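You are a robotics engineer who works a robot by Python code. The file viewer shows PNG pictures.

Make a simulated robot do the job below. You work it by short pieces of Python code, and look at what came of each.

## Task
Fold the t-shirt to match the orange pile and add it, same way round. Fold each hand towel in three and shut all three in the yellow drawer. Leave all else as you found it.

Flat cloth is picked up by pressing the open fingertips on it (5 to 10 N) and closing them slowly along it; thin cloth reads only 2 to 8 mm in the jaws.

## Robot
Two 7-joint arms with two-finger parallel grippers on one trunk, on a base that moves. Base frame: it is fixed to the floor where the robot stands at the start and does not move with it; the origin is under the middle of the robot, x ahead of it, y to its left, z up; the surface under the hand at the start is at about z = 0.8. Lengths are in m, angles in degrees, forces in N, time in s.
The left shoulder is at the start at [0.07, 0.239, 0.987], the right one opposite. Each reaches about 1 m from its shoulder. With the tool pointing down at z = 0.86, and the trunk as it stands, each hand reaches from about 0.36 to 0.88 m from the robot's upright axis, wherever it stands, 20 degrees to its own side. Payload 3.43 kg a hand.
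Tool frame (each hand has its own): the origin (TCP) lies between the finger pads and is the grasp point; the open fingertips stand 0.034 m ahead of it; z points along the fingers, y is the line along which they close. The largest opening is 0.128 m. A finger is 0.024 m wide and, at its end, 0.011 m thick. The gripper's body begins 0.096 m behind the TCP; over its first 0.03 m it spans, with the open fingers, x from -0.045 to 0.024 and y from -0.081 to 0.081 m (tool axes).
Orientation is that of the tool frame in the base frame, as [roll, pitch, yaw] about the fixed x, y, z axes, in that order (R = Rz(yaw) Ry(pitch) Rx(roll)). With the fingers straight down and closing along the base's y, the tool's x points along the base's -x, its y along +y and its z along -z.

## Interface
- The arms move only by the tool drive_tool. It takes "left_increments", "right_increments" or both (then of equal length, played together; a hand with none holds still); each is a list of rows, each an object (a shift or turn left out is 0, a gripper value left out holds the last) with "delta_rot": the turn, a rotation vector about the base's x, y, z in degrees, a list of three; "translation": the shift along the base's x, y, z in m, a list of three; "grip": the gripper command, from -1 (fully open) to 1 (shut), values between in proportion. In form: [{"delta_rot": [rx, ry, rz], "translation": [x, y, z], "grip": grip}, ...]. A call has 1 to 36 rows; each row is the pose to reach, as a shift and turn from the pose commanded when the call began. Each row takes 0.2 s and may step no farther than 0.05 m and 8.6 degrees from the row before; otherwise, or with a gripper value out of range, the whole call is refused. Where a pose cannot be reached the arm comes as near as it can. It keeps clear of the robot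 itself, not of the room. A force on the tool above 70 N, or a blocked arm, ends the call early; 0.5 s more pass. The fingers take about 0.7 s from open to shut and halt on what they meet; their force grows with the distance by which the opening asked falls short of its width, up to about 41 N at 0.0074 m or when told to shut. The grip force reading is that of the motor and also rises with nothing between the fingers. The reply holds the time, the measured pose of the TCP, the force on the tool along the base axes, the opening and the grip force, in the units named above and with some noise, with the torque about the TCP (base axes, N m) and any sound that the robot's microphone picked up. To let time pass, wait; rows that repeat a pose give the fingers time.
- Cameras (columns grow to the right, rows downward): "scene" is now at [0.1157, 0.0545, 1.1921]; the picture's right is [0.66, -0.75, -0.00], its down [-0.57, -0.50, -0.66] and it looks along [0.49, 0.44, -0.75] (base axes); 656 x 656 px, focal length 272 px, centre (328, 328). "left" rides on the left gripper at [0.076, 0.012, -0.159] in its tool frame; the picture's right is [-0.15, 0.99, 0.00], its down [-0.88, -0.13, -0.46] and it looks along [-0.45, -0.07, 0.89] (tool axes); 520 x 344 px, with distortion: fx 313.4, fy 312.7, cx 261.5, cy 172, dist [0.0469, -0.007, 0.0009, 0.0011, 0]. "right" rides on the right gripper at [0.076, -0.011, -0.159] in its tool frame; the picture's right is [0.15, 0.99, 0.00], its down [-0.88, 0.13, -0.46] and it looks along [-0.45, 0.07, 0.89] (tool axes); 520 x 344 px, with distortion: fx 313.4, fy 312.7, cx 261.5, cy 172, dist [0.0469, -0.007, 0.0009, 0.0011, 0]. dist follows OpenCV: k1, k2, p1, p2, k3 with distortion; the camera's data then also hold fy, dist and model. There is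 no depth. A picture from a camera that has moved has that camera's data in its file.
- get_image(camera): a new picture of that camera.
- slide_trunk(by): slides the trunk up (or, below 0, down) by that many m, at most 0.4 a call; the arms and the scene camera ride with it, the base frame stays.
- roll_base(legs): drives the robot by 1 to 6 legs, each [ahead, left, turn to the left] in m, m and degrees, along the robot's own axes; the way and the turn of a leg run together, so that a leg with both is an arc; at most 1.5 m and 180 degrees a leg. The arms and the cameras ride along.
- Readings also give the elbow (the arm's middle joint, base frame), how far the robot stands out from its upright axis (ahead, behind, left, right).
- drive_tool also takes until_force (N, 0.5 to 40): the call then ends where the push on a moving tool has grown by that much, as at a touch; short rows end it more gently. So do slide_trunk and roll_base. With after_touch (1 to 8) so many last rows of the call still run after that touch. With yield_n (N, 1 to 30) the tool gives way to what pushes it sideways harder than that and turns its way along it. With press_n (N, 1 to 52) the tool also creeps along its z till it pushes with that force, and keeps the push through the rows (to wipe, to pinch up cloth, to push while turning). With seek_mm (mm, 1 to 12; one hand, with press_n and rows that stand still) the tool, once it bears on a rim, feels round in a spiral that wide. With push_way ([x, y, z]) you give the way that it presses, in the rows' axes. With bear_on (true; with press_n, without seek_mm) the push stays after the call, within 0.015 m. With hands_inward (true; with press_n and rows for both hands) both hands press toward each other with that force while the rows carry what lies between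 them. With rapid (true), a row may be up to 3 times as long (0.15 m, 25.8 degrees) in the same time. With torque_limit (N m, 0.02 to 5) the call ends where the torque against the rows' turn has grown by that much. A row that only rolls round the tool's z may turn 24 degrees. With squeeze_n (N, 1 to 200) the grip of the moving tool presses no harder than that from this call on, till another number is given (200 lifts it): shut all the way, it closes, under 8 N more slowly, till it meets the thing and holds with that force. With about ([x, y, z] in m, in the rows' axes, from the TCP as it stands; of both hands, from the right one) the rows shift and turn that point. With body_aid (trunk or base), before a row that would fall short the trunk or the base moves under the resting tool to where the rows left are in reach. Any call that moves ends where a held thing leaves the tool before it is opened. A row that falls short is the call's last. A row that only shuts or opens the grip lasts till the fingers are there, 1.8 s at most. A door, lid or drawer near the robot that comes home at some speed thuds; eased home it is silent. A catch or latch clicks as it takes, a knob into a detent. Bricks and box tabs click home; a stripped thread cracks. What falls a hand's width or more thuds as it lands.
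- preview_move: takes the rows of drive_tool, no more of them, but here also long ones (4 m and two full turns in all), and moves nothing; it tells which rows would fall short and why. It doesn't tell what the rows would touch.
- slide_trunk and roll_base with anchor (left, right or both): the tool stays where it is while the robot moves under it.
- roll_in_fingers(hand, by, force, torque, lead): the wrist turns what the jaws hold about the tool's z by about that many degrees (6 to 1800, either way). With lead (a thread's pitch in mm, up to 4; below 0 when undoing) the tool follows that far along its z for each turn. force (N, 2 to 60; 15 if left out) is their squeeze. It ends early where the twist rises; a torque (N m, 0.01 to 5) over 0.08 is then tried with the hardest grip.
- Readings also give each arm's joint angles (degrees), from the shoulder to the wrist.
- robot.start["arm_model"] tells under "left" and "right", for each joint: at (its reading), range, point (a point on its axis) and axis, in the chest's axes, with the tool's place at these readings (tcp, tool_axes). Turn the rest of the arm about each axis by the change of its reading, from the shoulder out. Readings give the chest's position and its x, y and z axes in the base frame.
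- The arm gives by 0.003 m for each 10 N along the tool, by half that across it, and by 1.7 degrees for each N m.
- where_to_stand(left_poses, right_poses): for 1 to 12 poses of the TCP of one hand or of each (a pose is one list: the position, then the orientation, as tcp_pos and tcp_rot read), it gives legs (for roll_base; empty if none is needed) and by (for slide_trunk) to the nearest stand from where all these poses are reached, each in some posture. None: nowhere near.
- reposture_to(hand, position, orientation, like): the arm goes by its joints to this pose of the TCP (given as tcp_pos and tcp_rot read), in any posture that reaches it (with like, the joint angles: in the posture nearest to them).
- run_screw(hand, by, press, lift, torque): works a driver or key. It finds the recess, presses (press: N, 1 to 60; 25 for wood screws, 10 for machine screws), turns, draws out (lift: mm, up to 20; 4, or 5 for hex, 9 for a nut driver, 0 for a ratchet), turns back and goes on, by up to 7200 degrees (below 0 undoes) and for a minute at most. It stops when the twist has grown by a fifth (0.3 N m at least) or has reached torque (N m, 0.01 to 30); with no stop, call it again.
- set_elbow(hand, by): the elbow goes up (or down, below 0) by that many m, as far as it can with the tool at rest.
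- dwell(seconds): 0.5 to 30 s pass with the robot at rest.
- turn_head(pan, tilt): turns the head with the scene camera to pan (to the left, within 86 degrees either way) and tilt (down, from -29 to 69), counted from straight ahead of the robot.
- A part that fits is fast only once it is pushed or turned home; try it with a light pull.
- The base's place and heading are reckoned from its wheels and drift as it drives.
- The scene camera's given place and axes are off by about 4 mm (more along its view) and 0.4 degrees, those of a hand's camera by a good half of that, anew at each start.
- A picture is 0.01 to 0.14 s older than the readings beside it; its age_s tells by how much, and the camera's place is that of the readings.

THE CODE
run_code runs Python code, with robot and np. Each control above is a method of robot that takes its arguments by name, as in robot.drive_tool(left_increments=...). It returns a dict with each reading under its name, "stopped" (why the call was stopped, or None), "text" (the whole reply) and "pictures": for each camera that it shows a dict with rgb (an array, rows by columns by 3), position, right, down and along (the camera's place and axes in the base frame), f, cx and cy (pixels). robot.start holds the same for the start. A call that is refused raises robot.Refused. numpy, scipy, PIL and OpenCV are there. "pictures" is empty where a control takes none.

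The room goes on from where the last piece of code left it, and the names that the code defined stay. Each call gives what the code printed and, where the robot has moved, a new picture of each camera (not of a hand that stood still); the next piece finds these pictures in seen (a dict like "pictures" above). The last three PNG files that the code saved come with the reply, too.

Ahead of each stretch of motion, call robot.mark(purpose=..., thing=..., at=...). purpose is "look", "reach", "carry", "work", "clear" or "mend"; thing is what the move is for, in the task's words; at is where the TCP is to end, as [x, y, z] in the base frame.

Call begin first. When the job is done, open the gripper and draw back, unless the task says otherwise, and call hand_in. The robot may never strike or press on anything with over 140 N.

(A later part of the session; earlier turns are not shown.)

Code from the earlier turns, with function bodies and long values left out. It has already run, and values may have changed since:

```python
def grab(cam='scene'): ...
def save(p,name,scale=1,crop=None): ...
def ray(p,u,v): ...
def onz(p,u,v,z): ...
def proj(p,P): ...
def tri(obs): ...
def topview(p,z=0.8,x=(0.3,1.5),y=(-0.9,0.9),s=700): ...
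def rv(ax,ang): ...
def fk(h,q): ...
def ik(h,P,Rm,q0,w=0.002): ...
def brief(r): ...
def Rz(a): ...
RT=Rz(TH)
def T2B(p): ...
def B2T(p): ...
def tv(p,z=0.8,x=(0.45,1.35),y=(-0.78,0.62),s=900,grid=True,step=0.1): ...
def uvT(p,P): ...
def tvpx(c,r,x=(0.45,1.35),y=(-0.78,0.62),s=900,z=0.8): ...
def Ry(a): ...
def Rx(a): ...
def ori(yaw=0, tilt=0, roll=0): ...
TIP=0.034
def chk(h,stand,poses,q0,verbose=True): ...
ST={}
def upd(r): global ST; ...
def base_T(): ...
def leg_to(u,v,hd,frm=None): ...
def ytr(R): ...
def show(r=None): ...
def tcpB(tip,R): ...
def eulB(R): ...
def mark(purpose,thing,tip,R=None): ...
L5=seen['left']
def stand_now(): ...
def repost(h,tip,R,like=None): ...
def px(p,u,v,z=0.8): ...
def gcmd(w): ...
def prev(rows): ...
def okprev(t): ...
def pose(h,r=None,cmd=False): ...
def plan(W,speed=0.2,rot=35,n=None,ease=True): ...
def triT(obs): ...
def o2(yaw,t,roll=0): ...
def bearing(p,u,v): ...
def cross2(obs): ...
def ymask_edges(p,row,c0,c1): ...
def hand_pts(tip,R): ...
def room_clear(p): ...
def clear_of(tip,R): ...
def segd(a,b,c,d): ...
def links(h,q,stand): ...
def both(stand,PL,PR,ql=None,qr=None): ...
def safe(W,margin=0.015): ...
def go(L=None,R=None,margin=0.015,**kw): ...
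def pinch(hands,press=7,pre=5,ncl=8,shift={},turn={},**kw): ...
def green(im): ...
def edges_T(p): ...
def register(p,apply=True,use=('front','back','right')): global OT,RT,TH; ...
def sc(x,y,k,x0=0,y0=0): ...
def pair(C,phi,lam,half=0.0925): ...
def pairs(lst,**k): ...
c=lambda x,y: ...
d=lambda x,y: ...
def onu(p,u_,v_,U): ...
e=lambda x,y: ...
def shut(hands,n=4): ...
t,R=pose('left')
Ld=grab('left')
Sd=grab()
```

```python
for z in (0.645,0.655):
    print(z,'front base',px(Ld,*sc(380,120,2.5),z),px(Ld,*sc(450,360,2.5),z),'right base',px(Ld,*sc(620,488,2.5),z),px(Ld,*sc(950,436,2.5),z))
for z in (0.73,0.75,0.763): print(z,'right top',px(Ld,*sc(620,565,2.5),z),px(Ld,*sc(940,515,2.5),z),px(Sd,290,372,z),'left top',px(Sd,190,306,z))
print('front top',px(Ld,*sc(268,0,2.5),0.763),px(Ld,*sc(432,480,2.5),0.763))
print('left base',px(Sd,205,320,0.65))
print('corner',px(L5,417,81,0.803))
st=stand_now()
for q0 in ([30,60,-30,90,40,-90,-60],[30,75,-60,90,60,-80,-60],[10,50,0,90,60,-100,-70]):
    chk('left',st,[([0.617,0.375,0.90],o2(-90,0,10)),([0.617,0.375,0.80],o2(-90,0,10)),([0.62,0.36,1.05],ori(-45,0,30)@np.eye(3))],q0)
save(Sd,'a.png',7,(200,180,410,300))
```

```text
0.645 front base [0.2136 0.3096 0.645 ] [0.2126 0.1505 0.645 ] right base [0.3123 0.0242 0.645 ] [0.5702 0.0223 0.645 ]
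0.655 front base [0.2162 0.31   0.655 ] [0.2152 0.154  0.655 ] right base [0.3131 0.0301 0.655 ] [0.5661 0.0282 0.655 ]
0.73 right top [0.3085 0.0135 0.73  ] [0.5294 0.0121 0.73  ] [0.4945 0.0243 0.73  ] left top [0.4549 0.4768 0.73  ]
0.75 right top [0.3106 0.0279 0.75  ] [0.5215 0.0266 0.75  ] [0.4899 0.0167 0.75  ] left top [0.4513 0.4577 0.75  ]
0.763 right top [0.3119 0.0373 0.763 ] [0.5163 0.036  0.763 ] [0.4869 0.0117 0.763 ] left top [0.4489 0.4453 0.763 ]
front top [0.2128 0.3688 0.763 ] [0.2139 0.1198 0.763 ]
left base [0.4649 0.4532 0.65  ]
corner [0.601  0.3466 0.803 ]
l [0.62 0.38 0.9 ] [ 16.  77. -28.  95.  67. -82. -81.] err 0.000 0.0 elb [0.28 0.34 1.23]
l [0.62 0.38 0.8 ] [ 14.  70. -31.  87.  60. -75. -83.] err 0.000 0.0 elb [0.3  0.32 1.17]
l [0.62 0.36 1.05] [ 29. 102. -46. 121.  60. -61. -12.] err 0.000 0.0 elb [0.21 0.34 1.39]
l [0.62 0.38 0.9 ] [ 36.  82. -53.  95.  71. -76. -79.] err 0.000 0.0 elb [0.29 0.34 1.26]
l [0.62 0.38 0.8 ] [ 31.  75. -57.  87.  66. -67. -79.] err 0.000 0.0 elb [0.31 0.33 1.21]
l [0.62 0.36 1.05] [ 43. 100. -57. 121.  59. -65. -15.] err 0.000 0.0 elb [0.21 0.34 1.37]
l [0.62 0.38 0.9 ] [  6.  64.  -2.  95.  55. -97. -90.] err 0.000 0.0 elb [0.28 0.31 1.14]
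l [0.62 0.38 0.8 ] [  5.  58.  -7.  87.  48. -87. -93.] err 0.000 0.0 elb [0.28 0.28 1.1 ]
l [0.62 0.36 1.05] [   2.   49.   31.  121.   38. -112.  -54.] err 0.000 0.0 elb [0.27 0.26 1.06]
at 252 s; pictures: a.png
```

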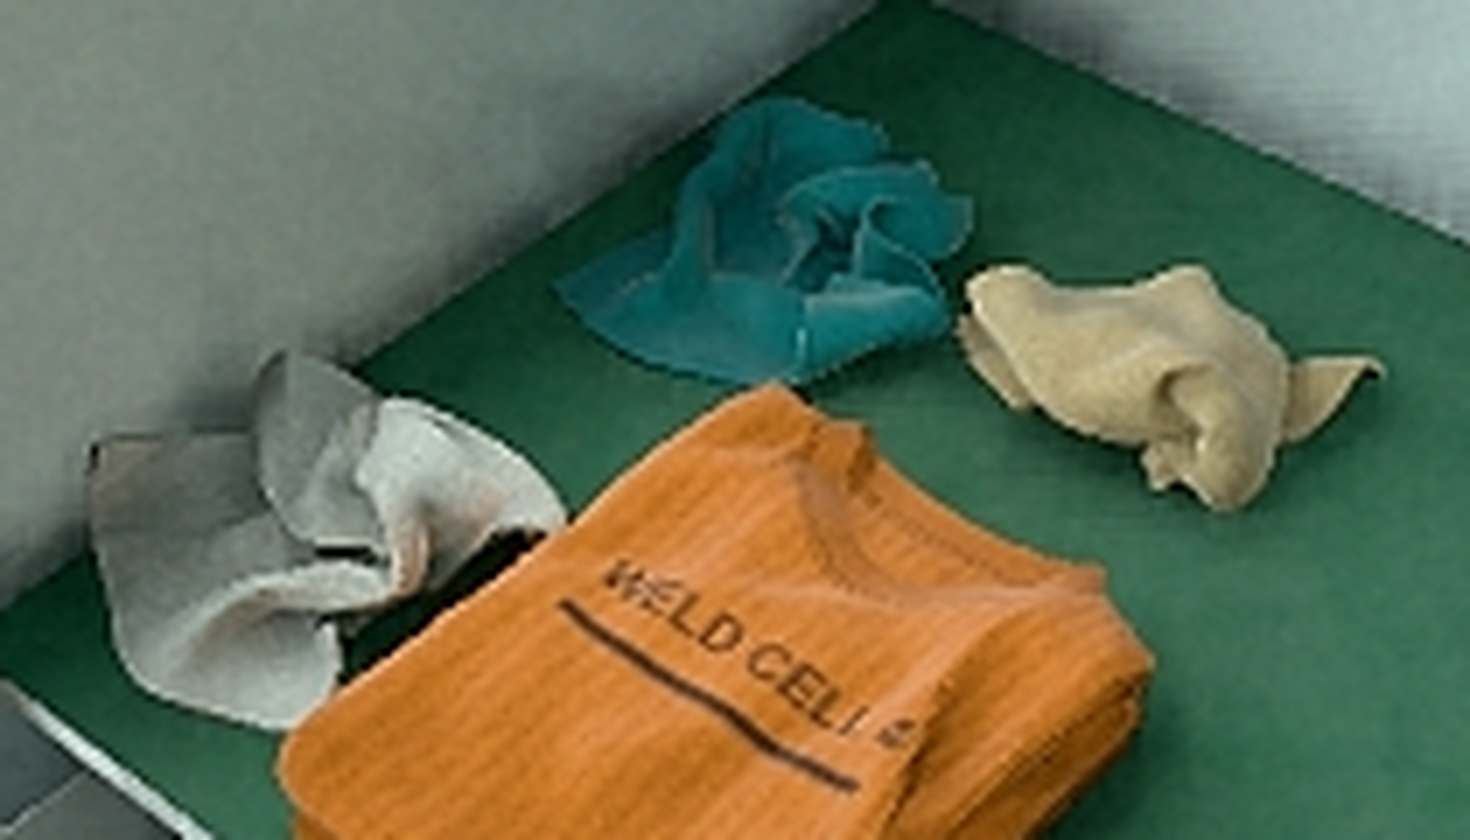

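```python
def jpath(h,q1,n=9):
    st=stand_now();q0=np.array(ST[h+'_joint angles']);u,v,hd,cz=st;Rc=Rz(np.radians(hd))
    for s in np.linspace(0,1,n):
        q=q0+(np.array(q1)-q0)*s;p,R,_,_=fk(h,q);A=links(h,q,st)
        rc=min((room_clear(a[0]+(a[1]-a[0])*k)[0]-a[2],room_clear(a[0]+(a[1]-a[0])*k)[1]) for a in A for k in np.linspace(0,1,6))
        print(np.round(Rc@(p+TIP*R[:,2])+[u,v,cz],2),'%.3f %s'%rc)
o=chk('left',stand_now(),[([0.60,0.355,0.93],o2(-90,0,8))],[20,75,-35,95,67,-82,-80])
jpath('left',o[0][0])
```

```text
l [0.6  0.36 0.93] [ 19.  84. -33. 101.  74. -79. -78.] err 0.000 0.0 elb [0.27 0.35 1.27]
[0.35 0.26 0.98] 0.154 left wall
[0.44 0.3  0.97] 0.133 left wall
[0.52 0.35 0.98] 0.112 left wall
[0.56 0.41 0.99] 0.096 left wall
[0.58 0.45 1.  ] 0.050 left wall
[0.59 0.48 0.99] 0.025 left wall
[0.58 0.47 0.97] 0.032 left wall
[0.58 0.43 0.94] 0.074 left wall
[0.6  0.36 0.93] 0.084 left wall
at 252 s; pictures: none, as the robot has not moved
```

```python
o=chk('left',stand_now(),[([0.55,0.25,0.96],o2(-90,0,5))],[15,70,-25,100,67,-90,-80])
jpath('left',o[0][0])
mark('reach','white hand towel',[0.60,0.355,0.88])
repost('left',[0.55,0.25,0.96],o2(-90,0,5),o[0][0]);show()
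go(L=[([0.59,0.33,0.935],o2(-90,0,4),0.07),([0.603,0.36,0.885],o2(-90,0,0),0.07)],speed=0.12)
La=grab('left');Sa=grab()
save(tv(La,z=0.805,x=(0.52,0.76),y=(0.27,0.53),s=3500,step=0.02),'a.png')
```

```text
l [0.55 0.25 0.96] [ 13.  93. -32. 122.  78. -75. -61.] err 0.000 0.0 elb [0.25 0.35 1.33]
[0.35 0.26 0.98] 0.154 left wall
[0.43 0.27 0.97] 0.149 left wall
[0.5  0.3  0.98] 0.143 left wall
[0.54 0.34 0.99] 0.139 left wall
[0.56 0.36 0.99] 0.138 left wall
[0.56 0.37 0.98] 0.129 left wall
[0.56 0.36 0.97] 0.121 left wall
[0.55 0.32 0.96] 0.116 left wall
[0.55 0.25 0.96] 0.113 left wall
t=256.3 stop=None base=[ 0.205 -0.322  3.863] cz=1.324
  l tip=[0.55 0.25 0.96] ytr=[-90.   -4.9   0. ] F=[-0.  -0.1  0.3] w=0.0348 gf=0.0 q=[10, 94, -30, 123, 78, -74, -60] elb=[0.25 0.35 1.34]
  r tip=[ 0.77 -0.55  1.  ] ytr=[-0.2 20.  -0.1] F=[-0.8  0.2 -0.9] w=0.0505 gf=0.0 q=[76, 56, -85, 130, 60, -86, 79] elb=[ 0.57 -0.87  1.26]
t=258.5 stop=None base=[ 0.205 -0.322  3.863] cz=1.324
  l tip=[0.603 0.36  0.885] ytr=[-90.   -0.1  -0.1] F=[ 0.1 -0.1  0.7] w=0.0696 gf=0.1 q=[13, 80, -28, 92, 80, -76, -87] elb=[0.27 0.34 1.25]
  r tip=[ 0.77 -0.55  1.  ] ytr=[-0.2 20.  -0.1] F=[-0.7  0.2 -1.2] w=0.0505 gf=0.0 q=[76, 56, -85, 130, 60, -86, 79] elb=[ 0.57 -0.87  1.26]
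at 259 s; pictures: scene, left, a.png
```

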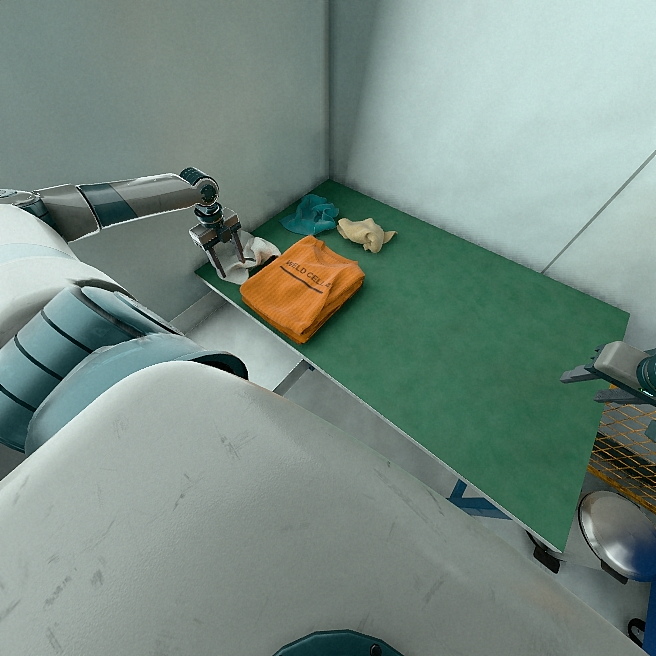

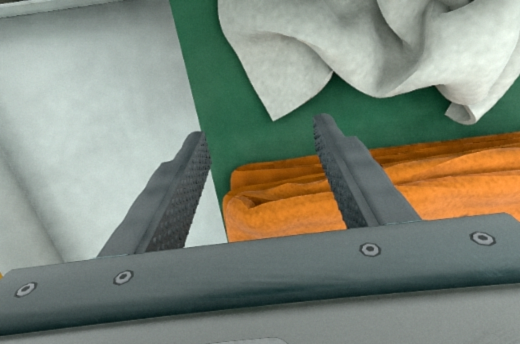

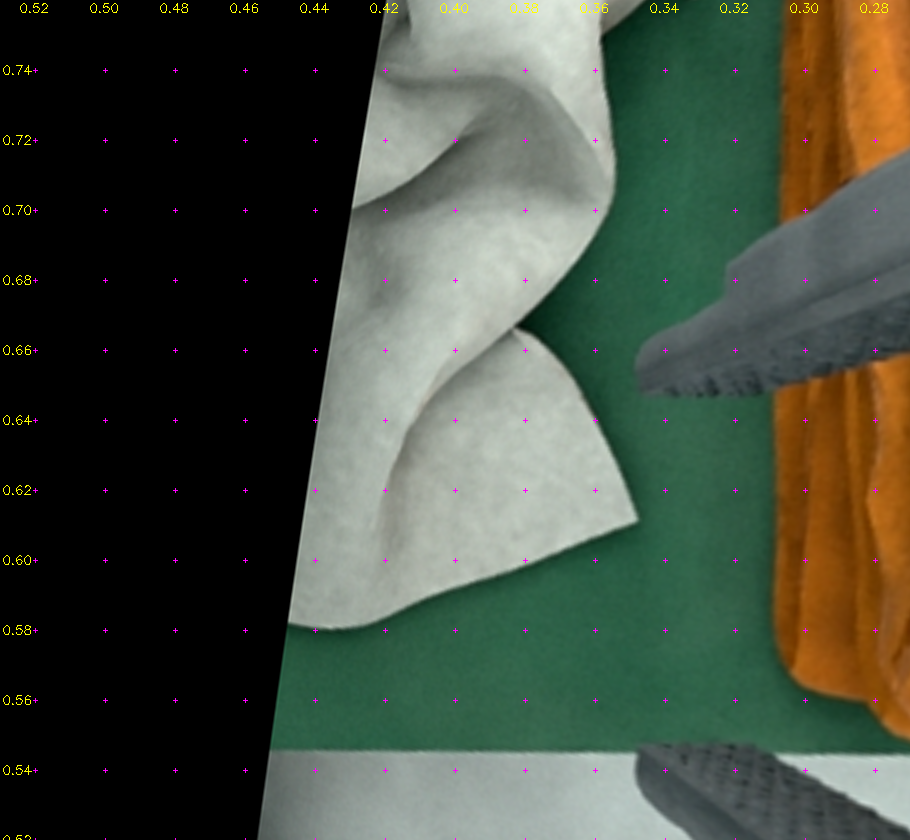

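```python
c0=np.array([0.611,0.348]);bis=np.array([0.40,0.917]);p=c0+0.018*bis
mark('reach','white hand towel',[p[0],p[1],0.803])
go(L=[([p[0],p[1],0.84],ori(-110),0.062),([p[0],p[1],0.808],ori(-113.6),0.062)],speed=0.09,quiet=True)
pinch(['left'],press=6,pre=4,ncl=8)
```

```text
t=265.2 stop=None base=[ 0.205 -0.322  3.863] cz=1.324
  l tip=[0.618 0.365 0.8  ] ytr=[-113.4   -0.     0. ] F=[0.1 1.2 6.2] w=0.0041 gf=40.6 q=[16, 71, -32, 82, 73, -73, -115] elb=[0.3  0.32 1.18]
  r tip=[ 0.77 -0.55  1.  ] ytr=[-0.1 20.   0. ] F=[-0.7  0.2 -1.2] w=0.0505 gf=0.1 q=[76, 56, -85, 130, 60, -86, 79] elb=[ 0.57 -0.87  1.26]
at 265 s; pictures: scene, left
```

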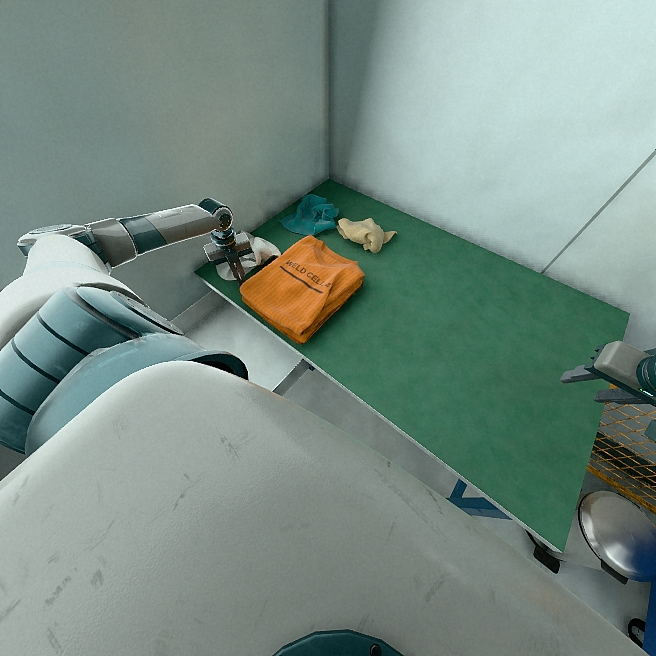

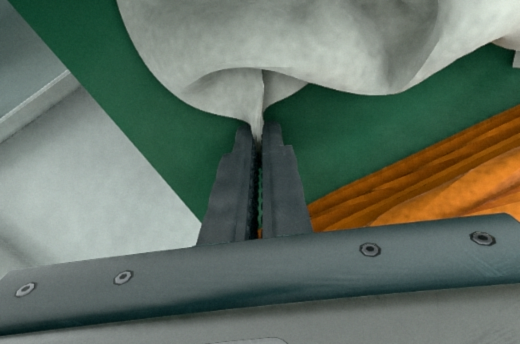

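```python
wp=[([0.64,0.385,0.92],ori(-90,5)),([0.68,0.395,1.10],ori(-40,20)),([0.71,0.395,1.28],ori(5,38)),([0.73,0.37,1.44],ori(25,55))]
o=chk('left',stand_now(),wp,ST['left_joint angles'])
mark('carry','white hand towel',wp[-1][0],wp[-1][1])
go(L=wp,speed=0.18,rot=38)
r=upd(robot.turn_head(pan=25,tilt=35))
Sa=grab();save(Sa,'a.png',2)
```

```text
l [0.64 0.38 0.92] [ 26.  74. -27.  78.  81. -87. -98.] err 0.000 0.0 elb [0.31 0.33 1.22]
l [0.68 0.4  1.1 ] [ 35.  80. -18.  77.  94. -92. -52.] err 0.000 0.0 elb [0.3  0.34 1.27]
l [0.71 0.4  1.28] [ 41.  94. -19.  95.  93. -74.   5.] err 0.000 0.0 elb [0.23 0.35 1.36]
l [0.73 0.37 1.44] [ 17. 112.   4. 105.  83. -61.  41.] err 0.000 0.0 elb [0.21 0.31 1.49]
Traceback (most recent call last):
  File "code75", line 5, in <module>
    go(L=wp,speed=0.18,rot=38)
    ~~^^^^^^^^^^^^^^^^^^^^^^^^
  File "code39", line 16, in go
    safe({h:w for h,w in (('left',L),('right',R)) if w},margin)
    ~~~~^^^^^^^^^^^^^^^^^^^^^^^^^^^^^^^^^^^^^^^^^^^^^^^^^^^^^^^
  File "code39", line 13, in safe
    if worst[0]<margin: raise RuntimeError('too near %s: %.3f'%(worst[1],worst[0]))
                        ^^^^^^^^^^^^^^^^^^^^^^^^^^^^^^^^^^^^^^^^^^^^^^^^^^^^^^^^^^^
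RuntimeError: too near left wall: -0.012
at 265 s; pictures: none, as the robot has not moved
```

```python
wp=[([0.63,0.36,0.92],ori(-85,0)),([0.675,0.375,1.10],ori(-35,15)),([0.71,0.395,1.28],ori(5,38)),([0.73,0.37,1.44],ori(25,55))]
go(L=wp,speed=0.18,rot=38)
r=upd(robot.turn_head(pan=25,tilt=35))
Sa=grab();save(Sa,'a.png',2)
```

```text
t=270.9 stop=None base=[ 0.205 -0.322  3.863] cz=1.323
  l tip=[0.731 0.37  1.439] ytr=[24.9 55.   0. ] F=[-0.1 -0.4  0.4] w=0.0038 gf=41.2 q=[18, 111, 5, 105, 83, -63, 41] elb=[0.21 0.32 1.48]
  r tip=[ 0.77 -0.55  1.  ] ytr=[-0.2 20.  -0.1] F=[-1.1 -0.2 -0.9] w=0.0505 gf=0.0 q=[76, 56, -85, 130, 60, -86, 79] elb=[ 0.57 -0.87  1.26]
at 274 s; pictures: scene, left, a.png
```

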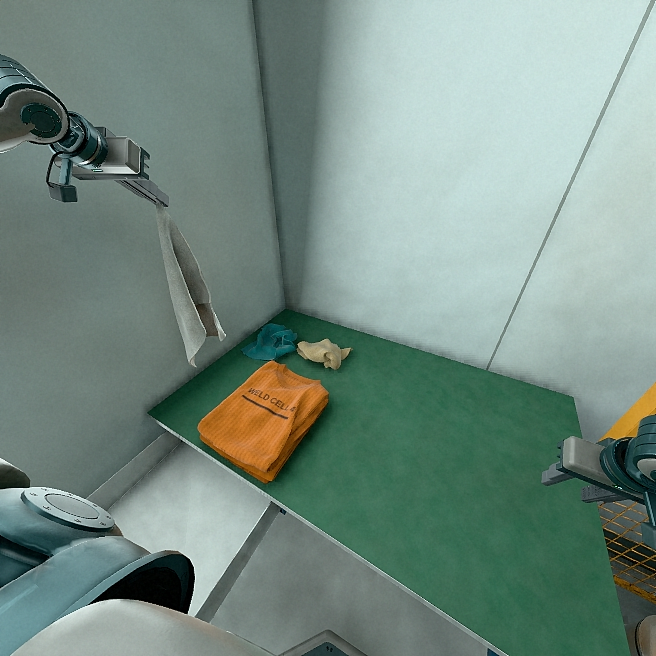

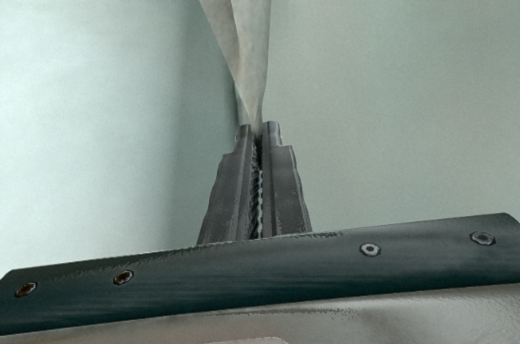

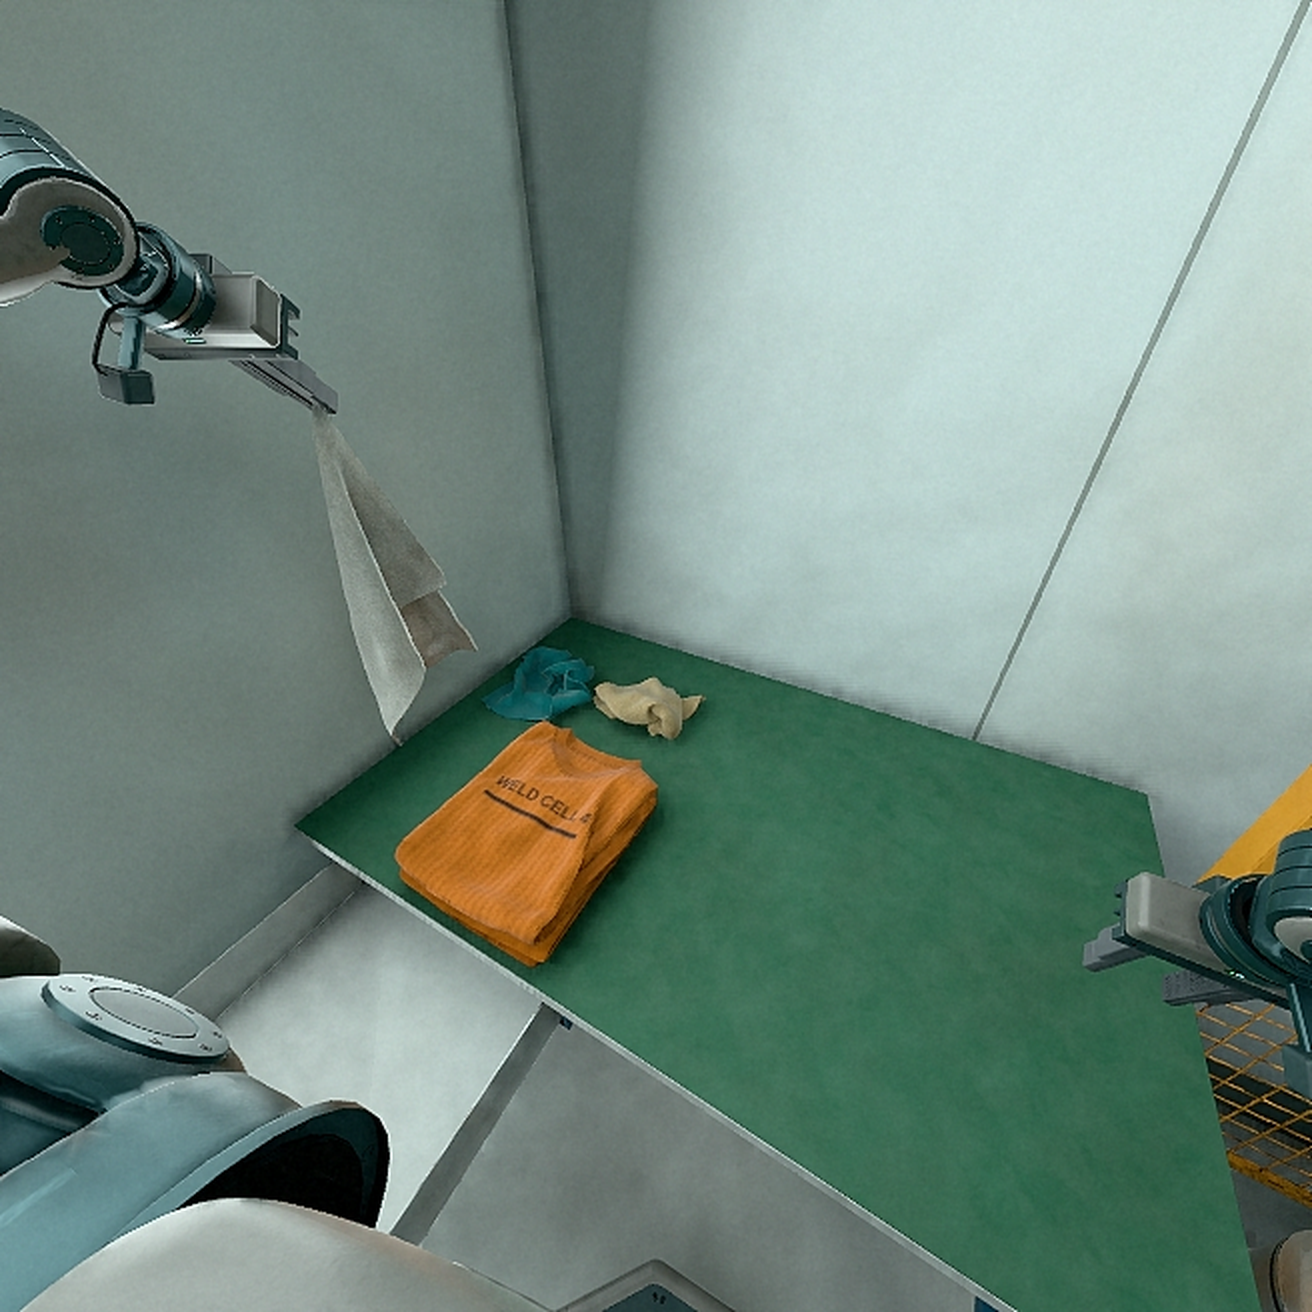

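```python
def onvert(p,u_,v_,P):
    # point on the ray at the horizontal range of P
    o,dd=ray(p,u_,v_);o=B2T(o);dd=dd@RT;return o+dd*np.linalg.norm(np.array(P[:2])-o[:2])/np.linalg.norm(dd[:2])
t,_=pose('left')
for n,(a,b) in dict(A=(322,412),B=(443,585),D=(475,650),C=(400,743)).items():
    X=onvert(Sa,a/2,b/2,t);print(n,X,np.linalg.norm(X-t))
wl=[([0.77,0.12,1.43],ori(0,56)),([0.77,-0.18,1.37],ori(-30,56))]
wr=[([0.76,-0.52,1.04],o2(45,8,25),0.06),([0.76,-0.44,1.11],o2(90,0,62),0.07)]
both(stand_now(),[w[:2] for w in wl],[w[:2] for w in wr])
mark('carry','white hand towel',wl[-1][0],wl[-1][1])
go(L=wl,R=wr,speed=0.18,rot=32)
r=upd(robot.turn_head(pan=5,tilt=45))
Sa=grab();Ra=grab('right');save(Sa,'a.png',3,(150,130,520,530));save(Ra,'b.png',2)
```

```text
A [0.7298 0.3708 1.4208] 0.018222161196035182
B [0.7954 0.3261 1.1849] 0.2656345862632237
D [0.8129 0.3123 1.0666] 0.38546235545716107
C [0.6925 0.3922 0.9314] 0.5095063248020387
 L [  2 121  20 122  90 -47  49] e0.000 | R [ 73  63 -75 120  89 -68  16] e0.000 | self 0.355 room 0.181 left wall
 L [-24 138  44 133  73 -29  71] e0.000 | R [ 50  59 -50 110 120 -57 -54] e0.000 | self 0.322 room 0.266 left wall
t=280.6 stop=None base=[ 0.205 -0.322  3.863] cz=1.323
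  l tip=[ 0.769 -0.18   1.37 ] ytr=[-29.9  56.1   0.2] F=[ 0.   0.  -0.2] w=0.0038 gf=40.6 q=[-23, 138, 45, 134, 73, -30, 72] elb=[0.39 0.2  1.62]
  r tip=[ 0.761 -0.44   1.109] ytr=[90.  61.9  0. ] F=[ 0.8 -1.7 -2.9] w=0.0702 gf=0.1 q=[63, 64, -68, 112, 127, -49, -59] elb=[ 0.51 -0.91  1.23]
at 284 s; pictures: scene, right, left, a.png, b.png
```

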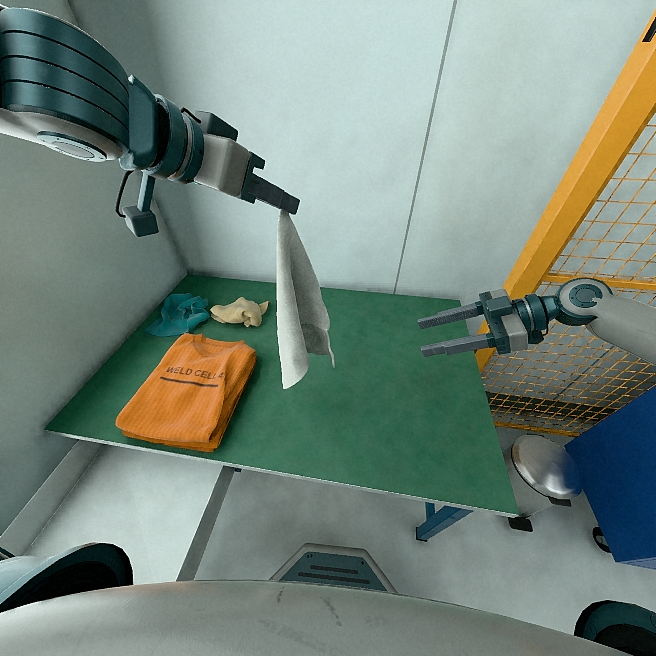

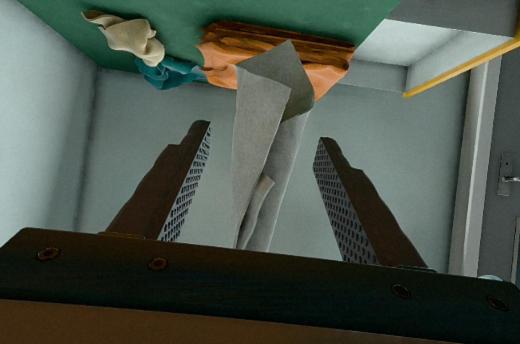

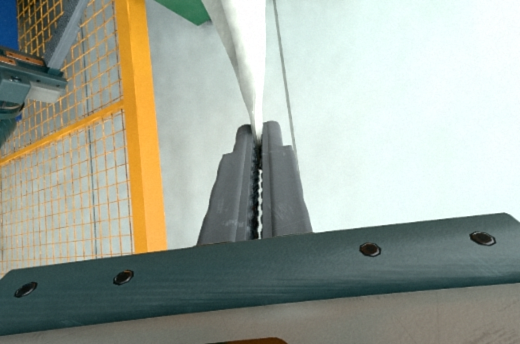

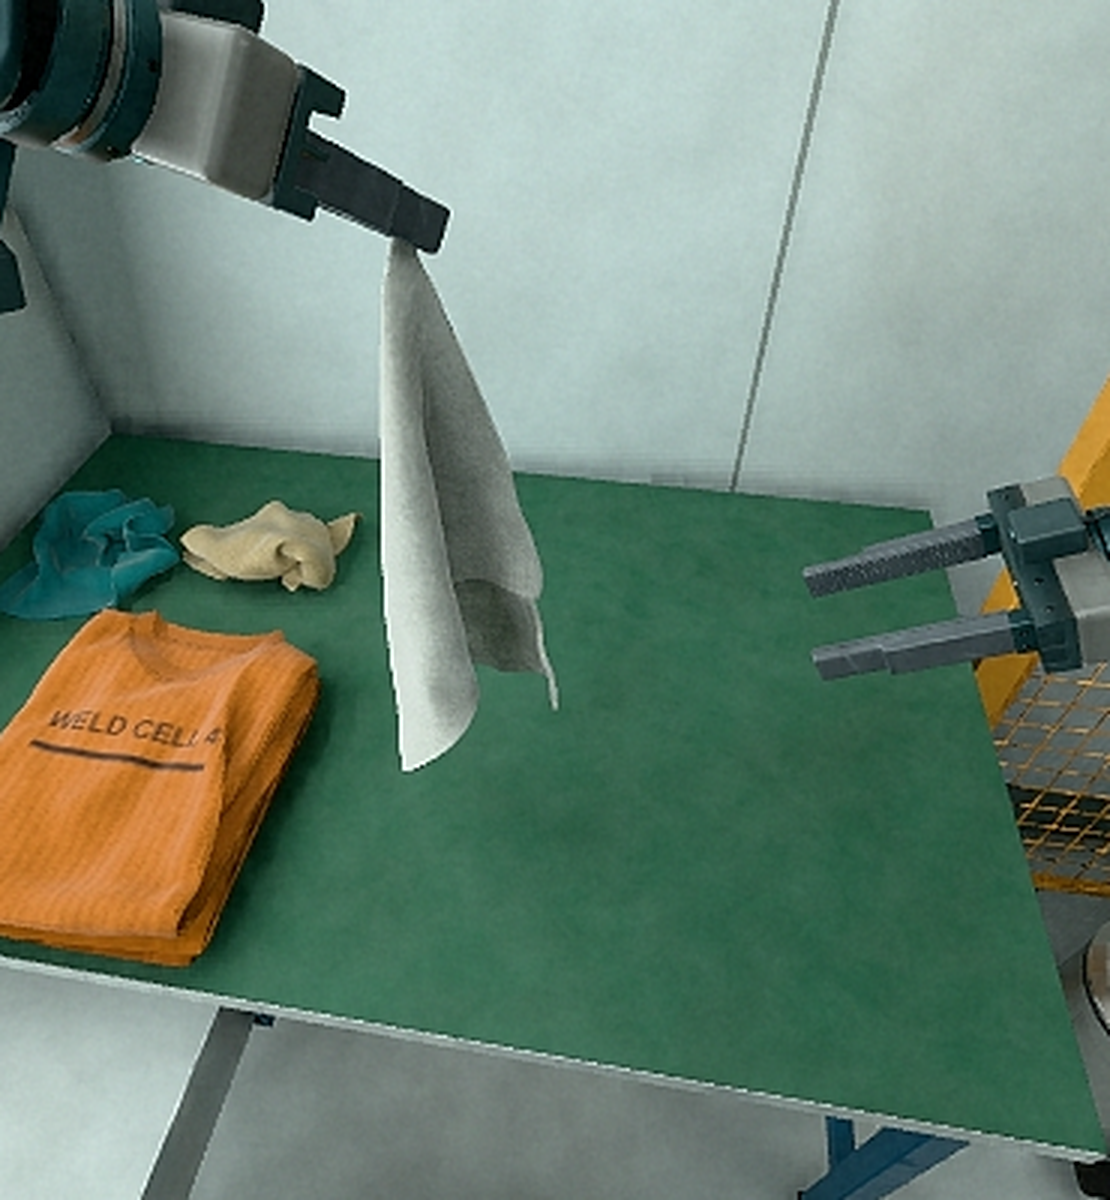

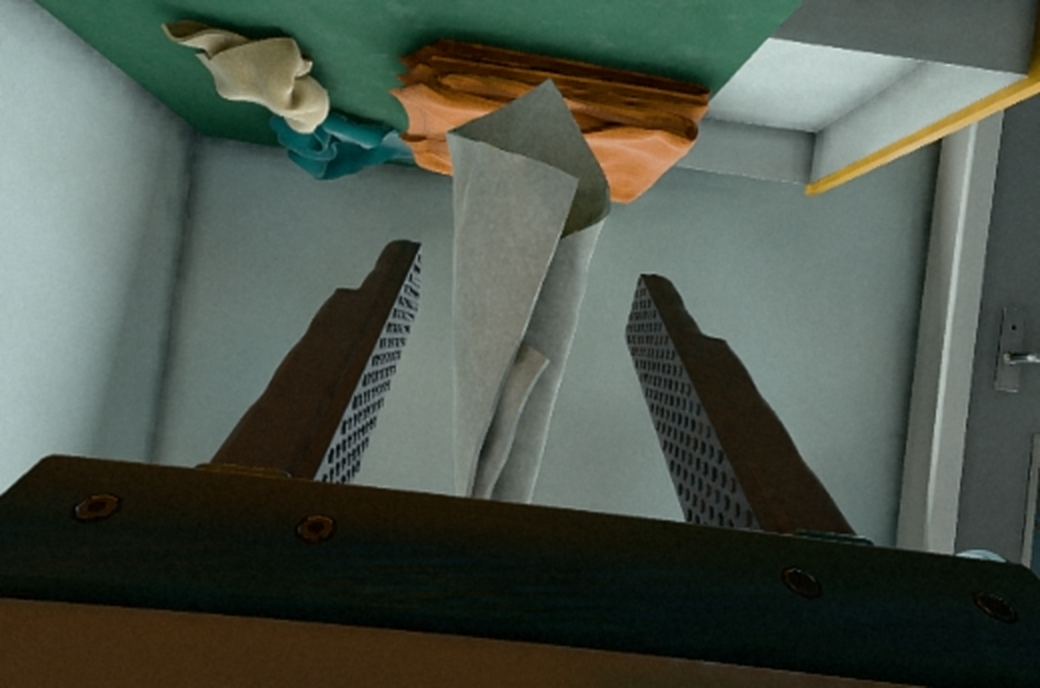

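```python
f=lambda x,y: sc(x,y,3,150,130)
t,_=pose('left')
for n,a,b in [('B',(541,597),(548,362)),('B2',(533,598),(524,345)),('D',(556,710),(578,180)),('C',(403,770),(550,80))]:
    X,er=triT([(Sa,*f(*a)),(Ra,*sc(*b,2))]);print(n,X,er,np.linalg.norm(X-t))
save(Sa,'a.png',10,(280,280,360,390));save(Ra,'b.png',6,(210,110,330,260))
```

```text
B [ 0.7286 -0.2496  1.1345] [array([-0. ,  0.7]), array([-0.9,  0.6])] 0.249094363735883
B2 [ 0.7423 -0.242   1.1232] [array([ 0. , -0.9]), array([ 1.2, -0.9])] 0.25604254243688224
D [ 0.7243 -0.2625  1.0186] [array([-0.1, -0.4]), array([ 0.6, -0.4])] 0.3638952396193236
C [ 0.7368 -0.12    0.8919] [array([-0.4, -2.7]), array([ 3.8, -2.4])] 0.4829639765891428
at 284 s; pictures: a.png, b.png
```

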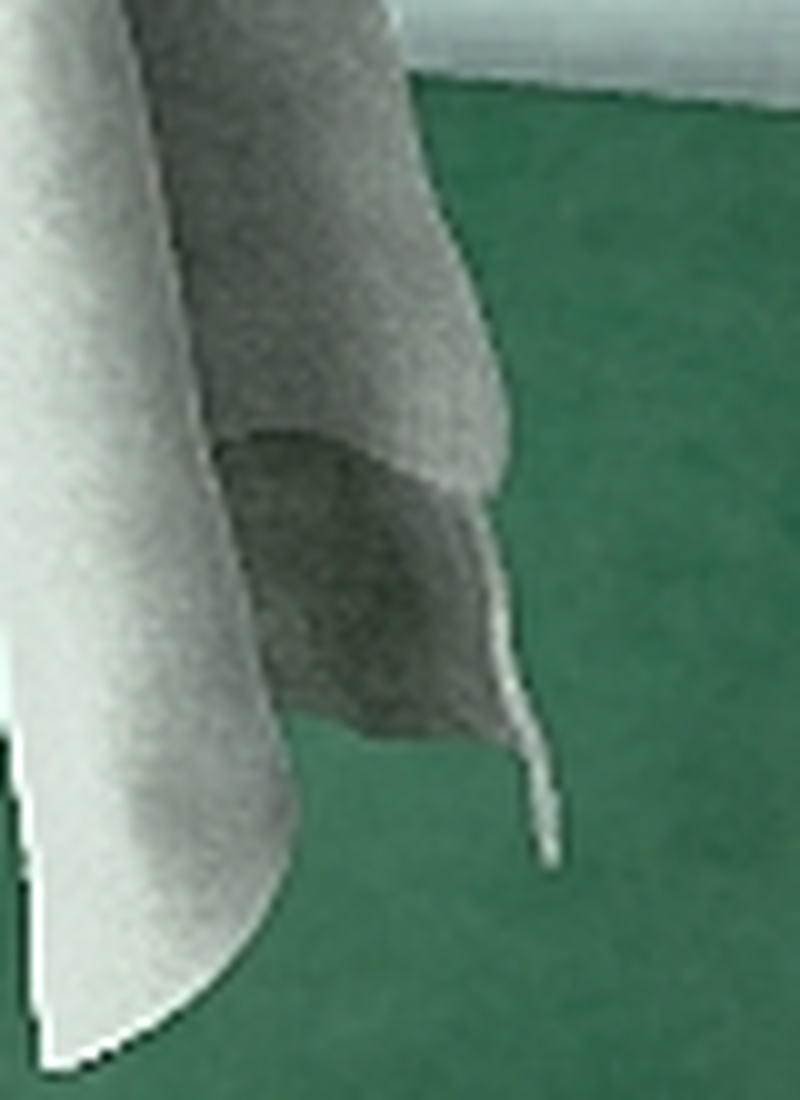

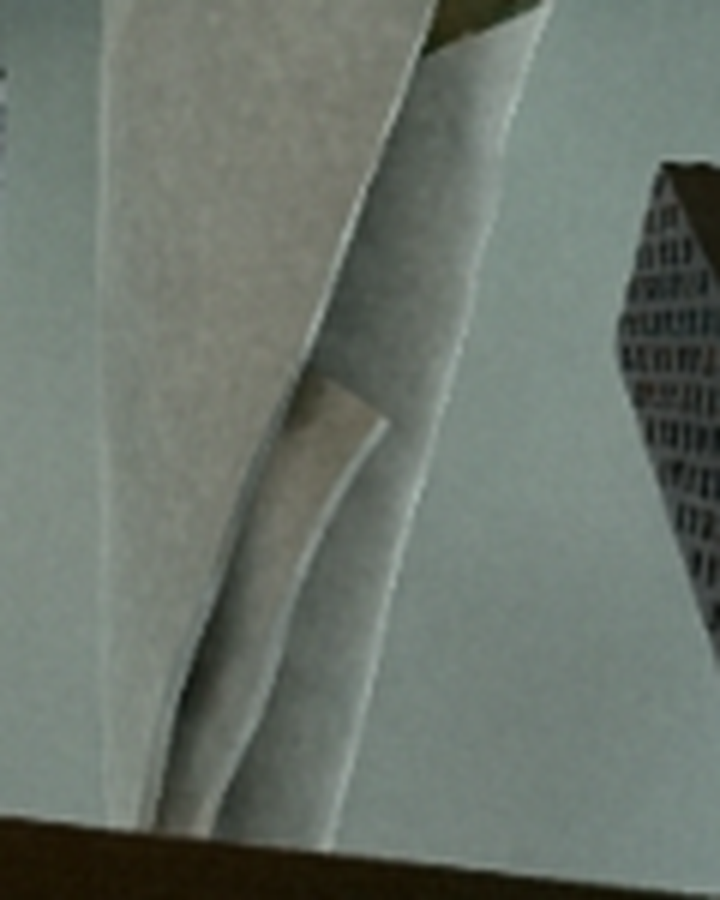

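```python
wl=[([0.88,-0.165,1.37],ori(-20,56)),([0.97,-0.15,1.37],ori(-10,56))]
wr=[([0.79,-0.37,1.135],ori(55,70),0.045),([0.855,-0.27,1.155],ori(20,78),0.036)]
both(stand_now(),[w[:2] for w in wl],[w[:2] for w in wr])
mark('reach','white hand towel',wr[-1][0],wr[-1][1])
go(L=wl,R=wr,speed=0.1,rot=28)
Sa=grab();Ra=grab('right');save(Sa,'a.png',6,(230,170,410,390));save(Ra,'b.png',2.5)
```

```text
L [-34 145  48 117  71 -34  74] e0.000 | R [ 30  44 -31 134  54 -52  10] e0.000 | self 0.278 room 0.232 table
 L [-56 145  71 103  68 -54  67] e0.000 | R [ 27   5 -39 130 -12 -78  27] e0.000 | self 0.211 room 0.097 table
t=290.1 stop=None base=[ 0.205 -0.322  3.863] cz=1.323
  l tip=[ 0.969 -0.151  1.37 ] ytr=[-10.1  56.2   0.1] F=[0.1 0.3 0.2] w=0.0038 gf=40.9 q=[-49, 147, 64, 104, 69, -50, 70] elb=[0.53 0.15 1.56]
  r tip=[ 0.856 -0.27   1.155] ytr=[20.2 78.1 -0.1] F=[ 1.1 -0.7 -4.4] w=0.0351 gf=0.0 q=[43, 18, -58, 131, -11, -83, 51] elb=[ 0.59 -0.65  1.03]
at 292 s; pictures: scene, right, left, a.png, b.png
```

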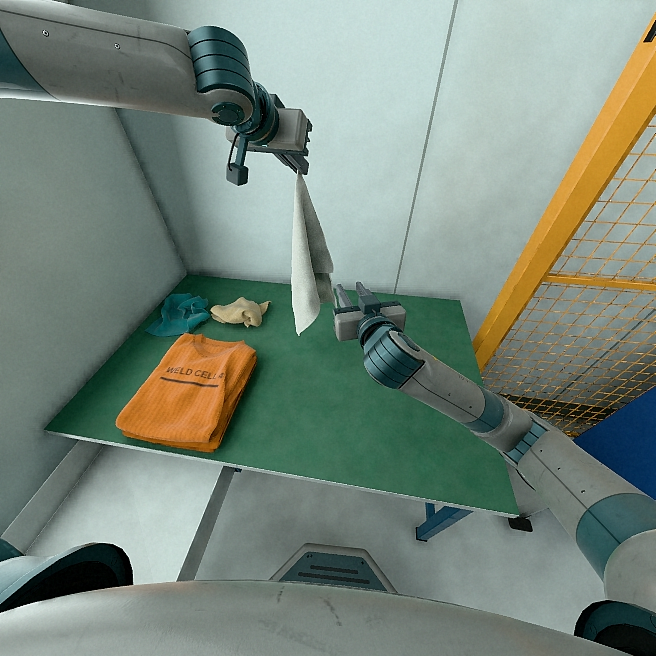

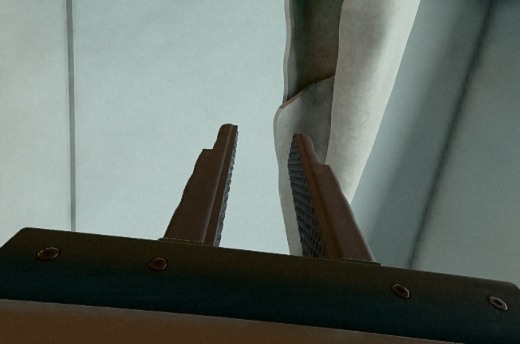

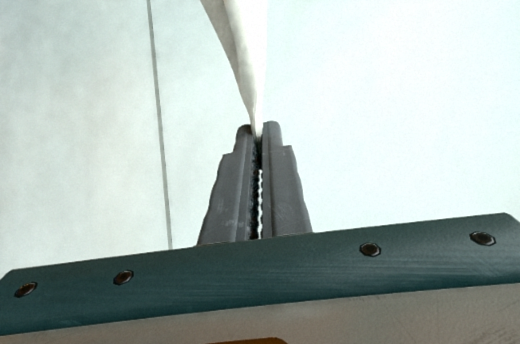

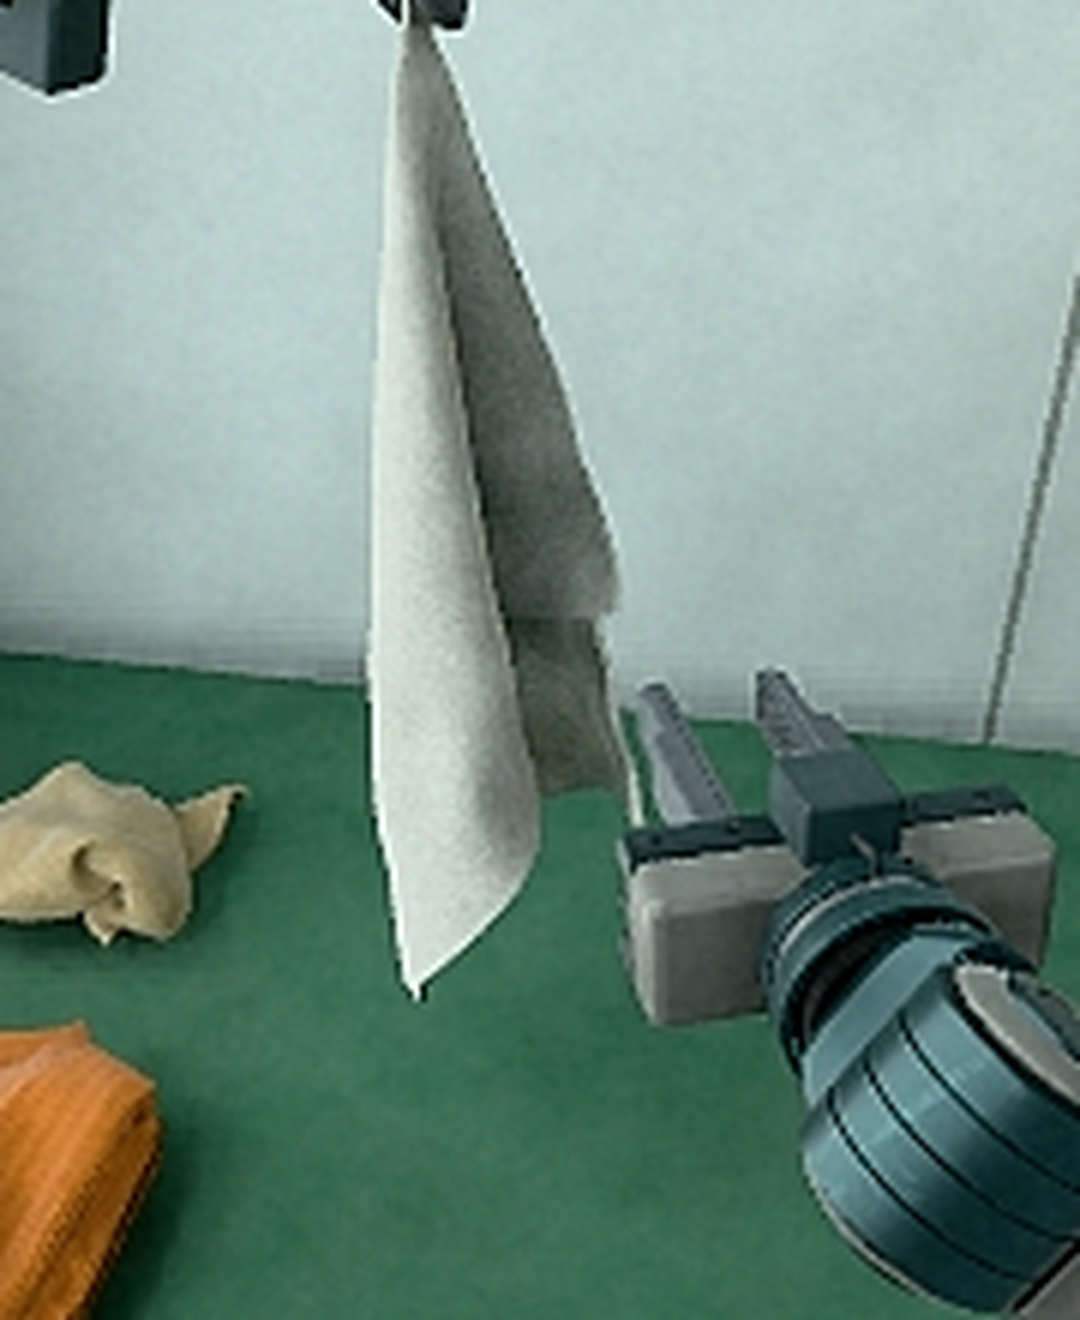

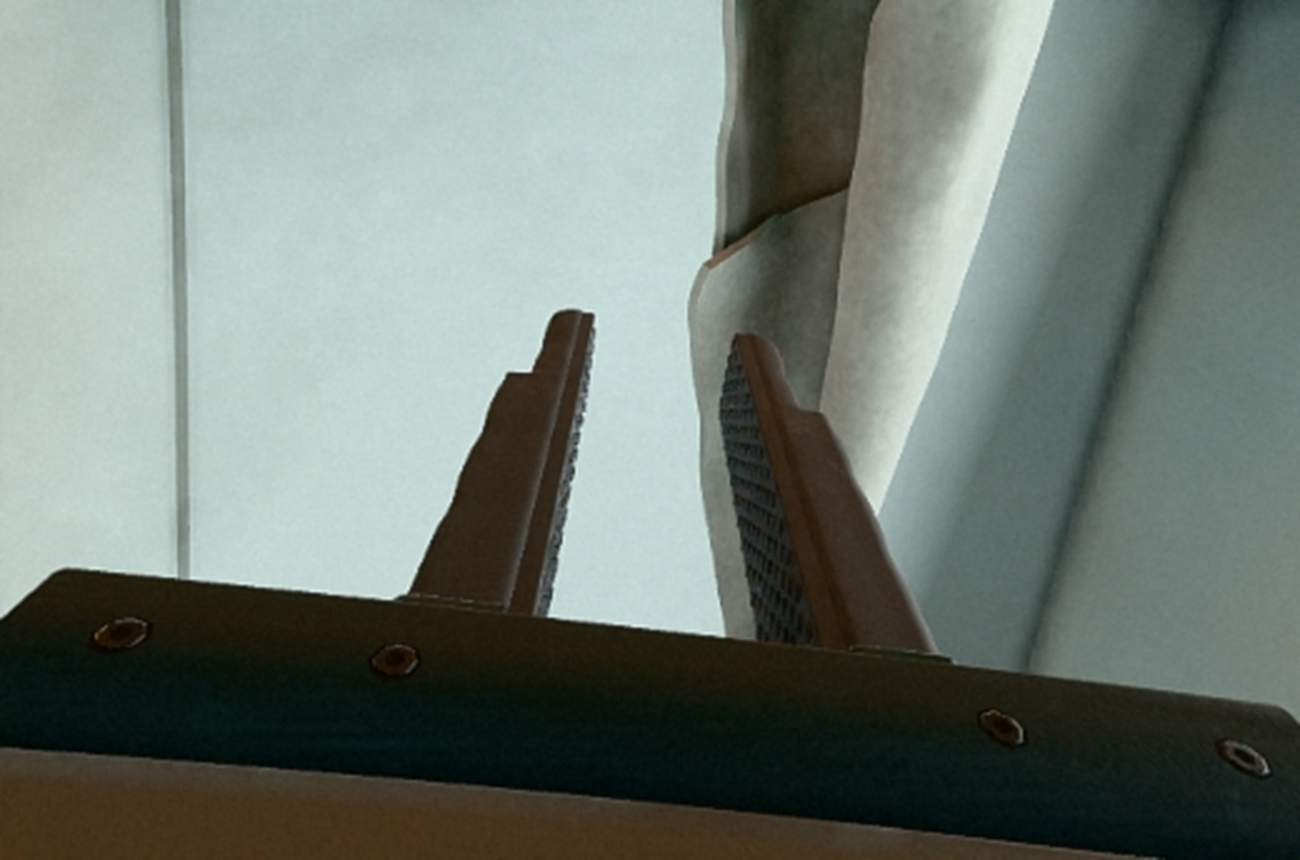

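```python
def tipq(h,q,st=None):
    u,v,hd,cz=st or stand_now();Rc=Rz(np.radians(hd));p,R,pts,_=fk(h,q);return Rc@(p+TIP*R[:,2])+[u,v,cz],Rc@R,Rc@pts[3]+[u,v,cz]
def jdev(h,q1):
    q0=np.array(ST[h+'_joint angles']);P=np.array([tipq(h,q0+(np.array(q1)-q0)*s)[0] for s in np.linspace(0,1,21)])
    a,b=P[0],P[-1];d=b-a;s=np.clip((P-a)@d/max(d@d,1e-9),0,1)
    return np.max(np.linalg.norm(P-a-s[:,None]*d,axis=1)),min(a[2],b[2])-P[:,2].min(),P[:,1].max()
for tip,R in [([0.97,-0.15,1.37],ori(-10,56)),([0.88,0.0,1.40],ori(-10,56)),([0.82,0.08,1.41],ori(-15,58)),([0.78,0.15,1.41],ori(-10,58)),([0.76,0.22,1.41],ori(0,58))]:
    for q0 in ([70,40,-30,110,50,-90,50],[45,70,0,115,65,-75,50],[20,80,20,115,65,-70,55]):
        q,er,_,el=chk('left',stand_now(),[(tip,R)],q0,False)[0]
        print(tip,np.round(q),'%.3f'%er,np.round(el,2),np.round(jdev('left',q),2))
```

```text
[0.97, -0.15, 1.37] [ 81.  25. -44. 103.  45. -95.  40.] 0.000 [0.64 0.11 1.29] [0.64 0.16 0.45]
[0.97, -0.15, 1.37] [ 80.  24. -42. 103.  44. -96.  38.] 0.000 [0.64 0.1  1.28] [0.64 0.16 0.45]
[0.97, -0.15, 1.37] [ 78.  22. -37. 103.  41. -99.  35.] 0.000 [0.65 0.09 1.27] [0.64 0.17 0.45]
[0.88, 0.0, 1.4] [ 79.  44. -32. 114.  60. -98.  35.] 0.000 [0.55 0.23 1.29] [0.42 0.07 0.39]
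[0.88, 0.0, 1.4] [  78.   43.  -30.  114.   60. -100.   34.] 0.000 [0.56 0.22 1.29] [0.42 0.07 0.39]
[0.88, 0.0, 1.4] [  76.   40.  -26.  114.   58. -103.   32.] 0.000 [0.57 0.21 1.27] [0.42 0.07 0.4 ]
[0.82, 0.08, 1.41] [ 71.  56. -19. 116.  73. -94.  24.] 0.000 [0.47 0.29 1.28] [0.29 0.01 0.35]
[0.82, 0.08, 1.41] [ 71.  56. -19. 116.  73. -94.  24.] 0.000 [0.47 0.29 1.27] [0.29 0.01 0.35]
[0.82, 0.08, 1.41] [ 70.  54. -15. 116.  72. -97.  23.] 0.000 [0.49 0.28 1.26] [0.29 0.01 0.36]
[0.78, 0.15, 1.41] [ 65.  65. -11. 117.  77. -93.  23.] 0.000 [0.41 0.32 1.27] [0.2  0.   0.34]
[0.78, 0.15, 1.41] [ 65.  66. -12. 117.  77. -92.  23.] 0.000 [0.41 0.32 1.28] [0.2  0.   0.34]
[0.78, 0.15, 1.41] [ -3. 106.  29. 117.  93. -51.  26.] 0.000 [0.26 0.33 1.45] [0.06 0.   0.15]
[0.76, 0.22, 1.41] [ 59.  71.  -7. 116.  74. -92.  25.] 0.000 [0.36 0.33 1.28] [0.15 0.   0.35]
[0.76, 0.22, 1.41] [ 60.  73.  -9. 116.  75. -91.  25.] 0.000 [0.36 0.34 1.29] [0.15 0.   0.35]
[0.76, 0.22, 1.41] [  7. 100.  23. 116.  86. -60.  31.] 0.000 [0.25 0.34 1.42] [0.08 0.   0.22]
at 292 s; pictures: none, as the robot has not moved
```

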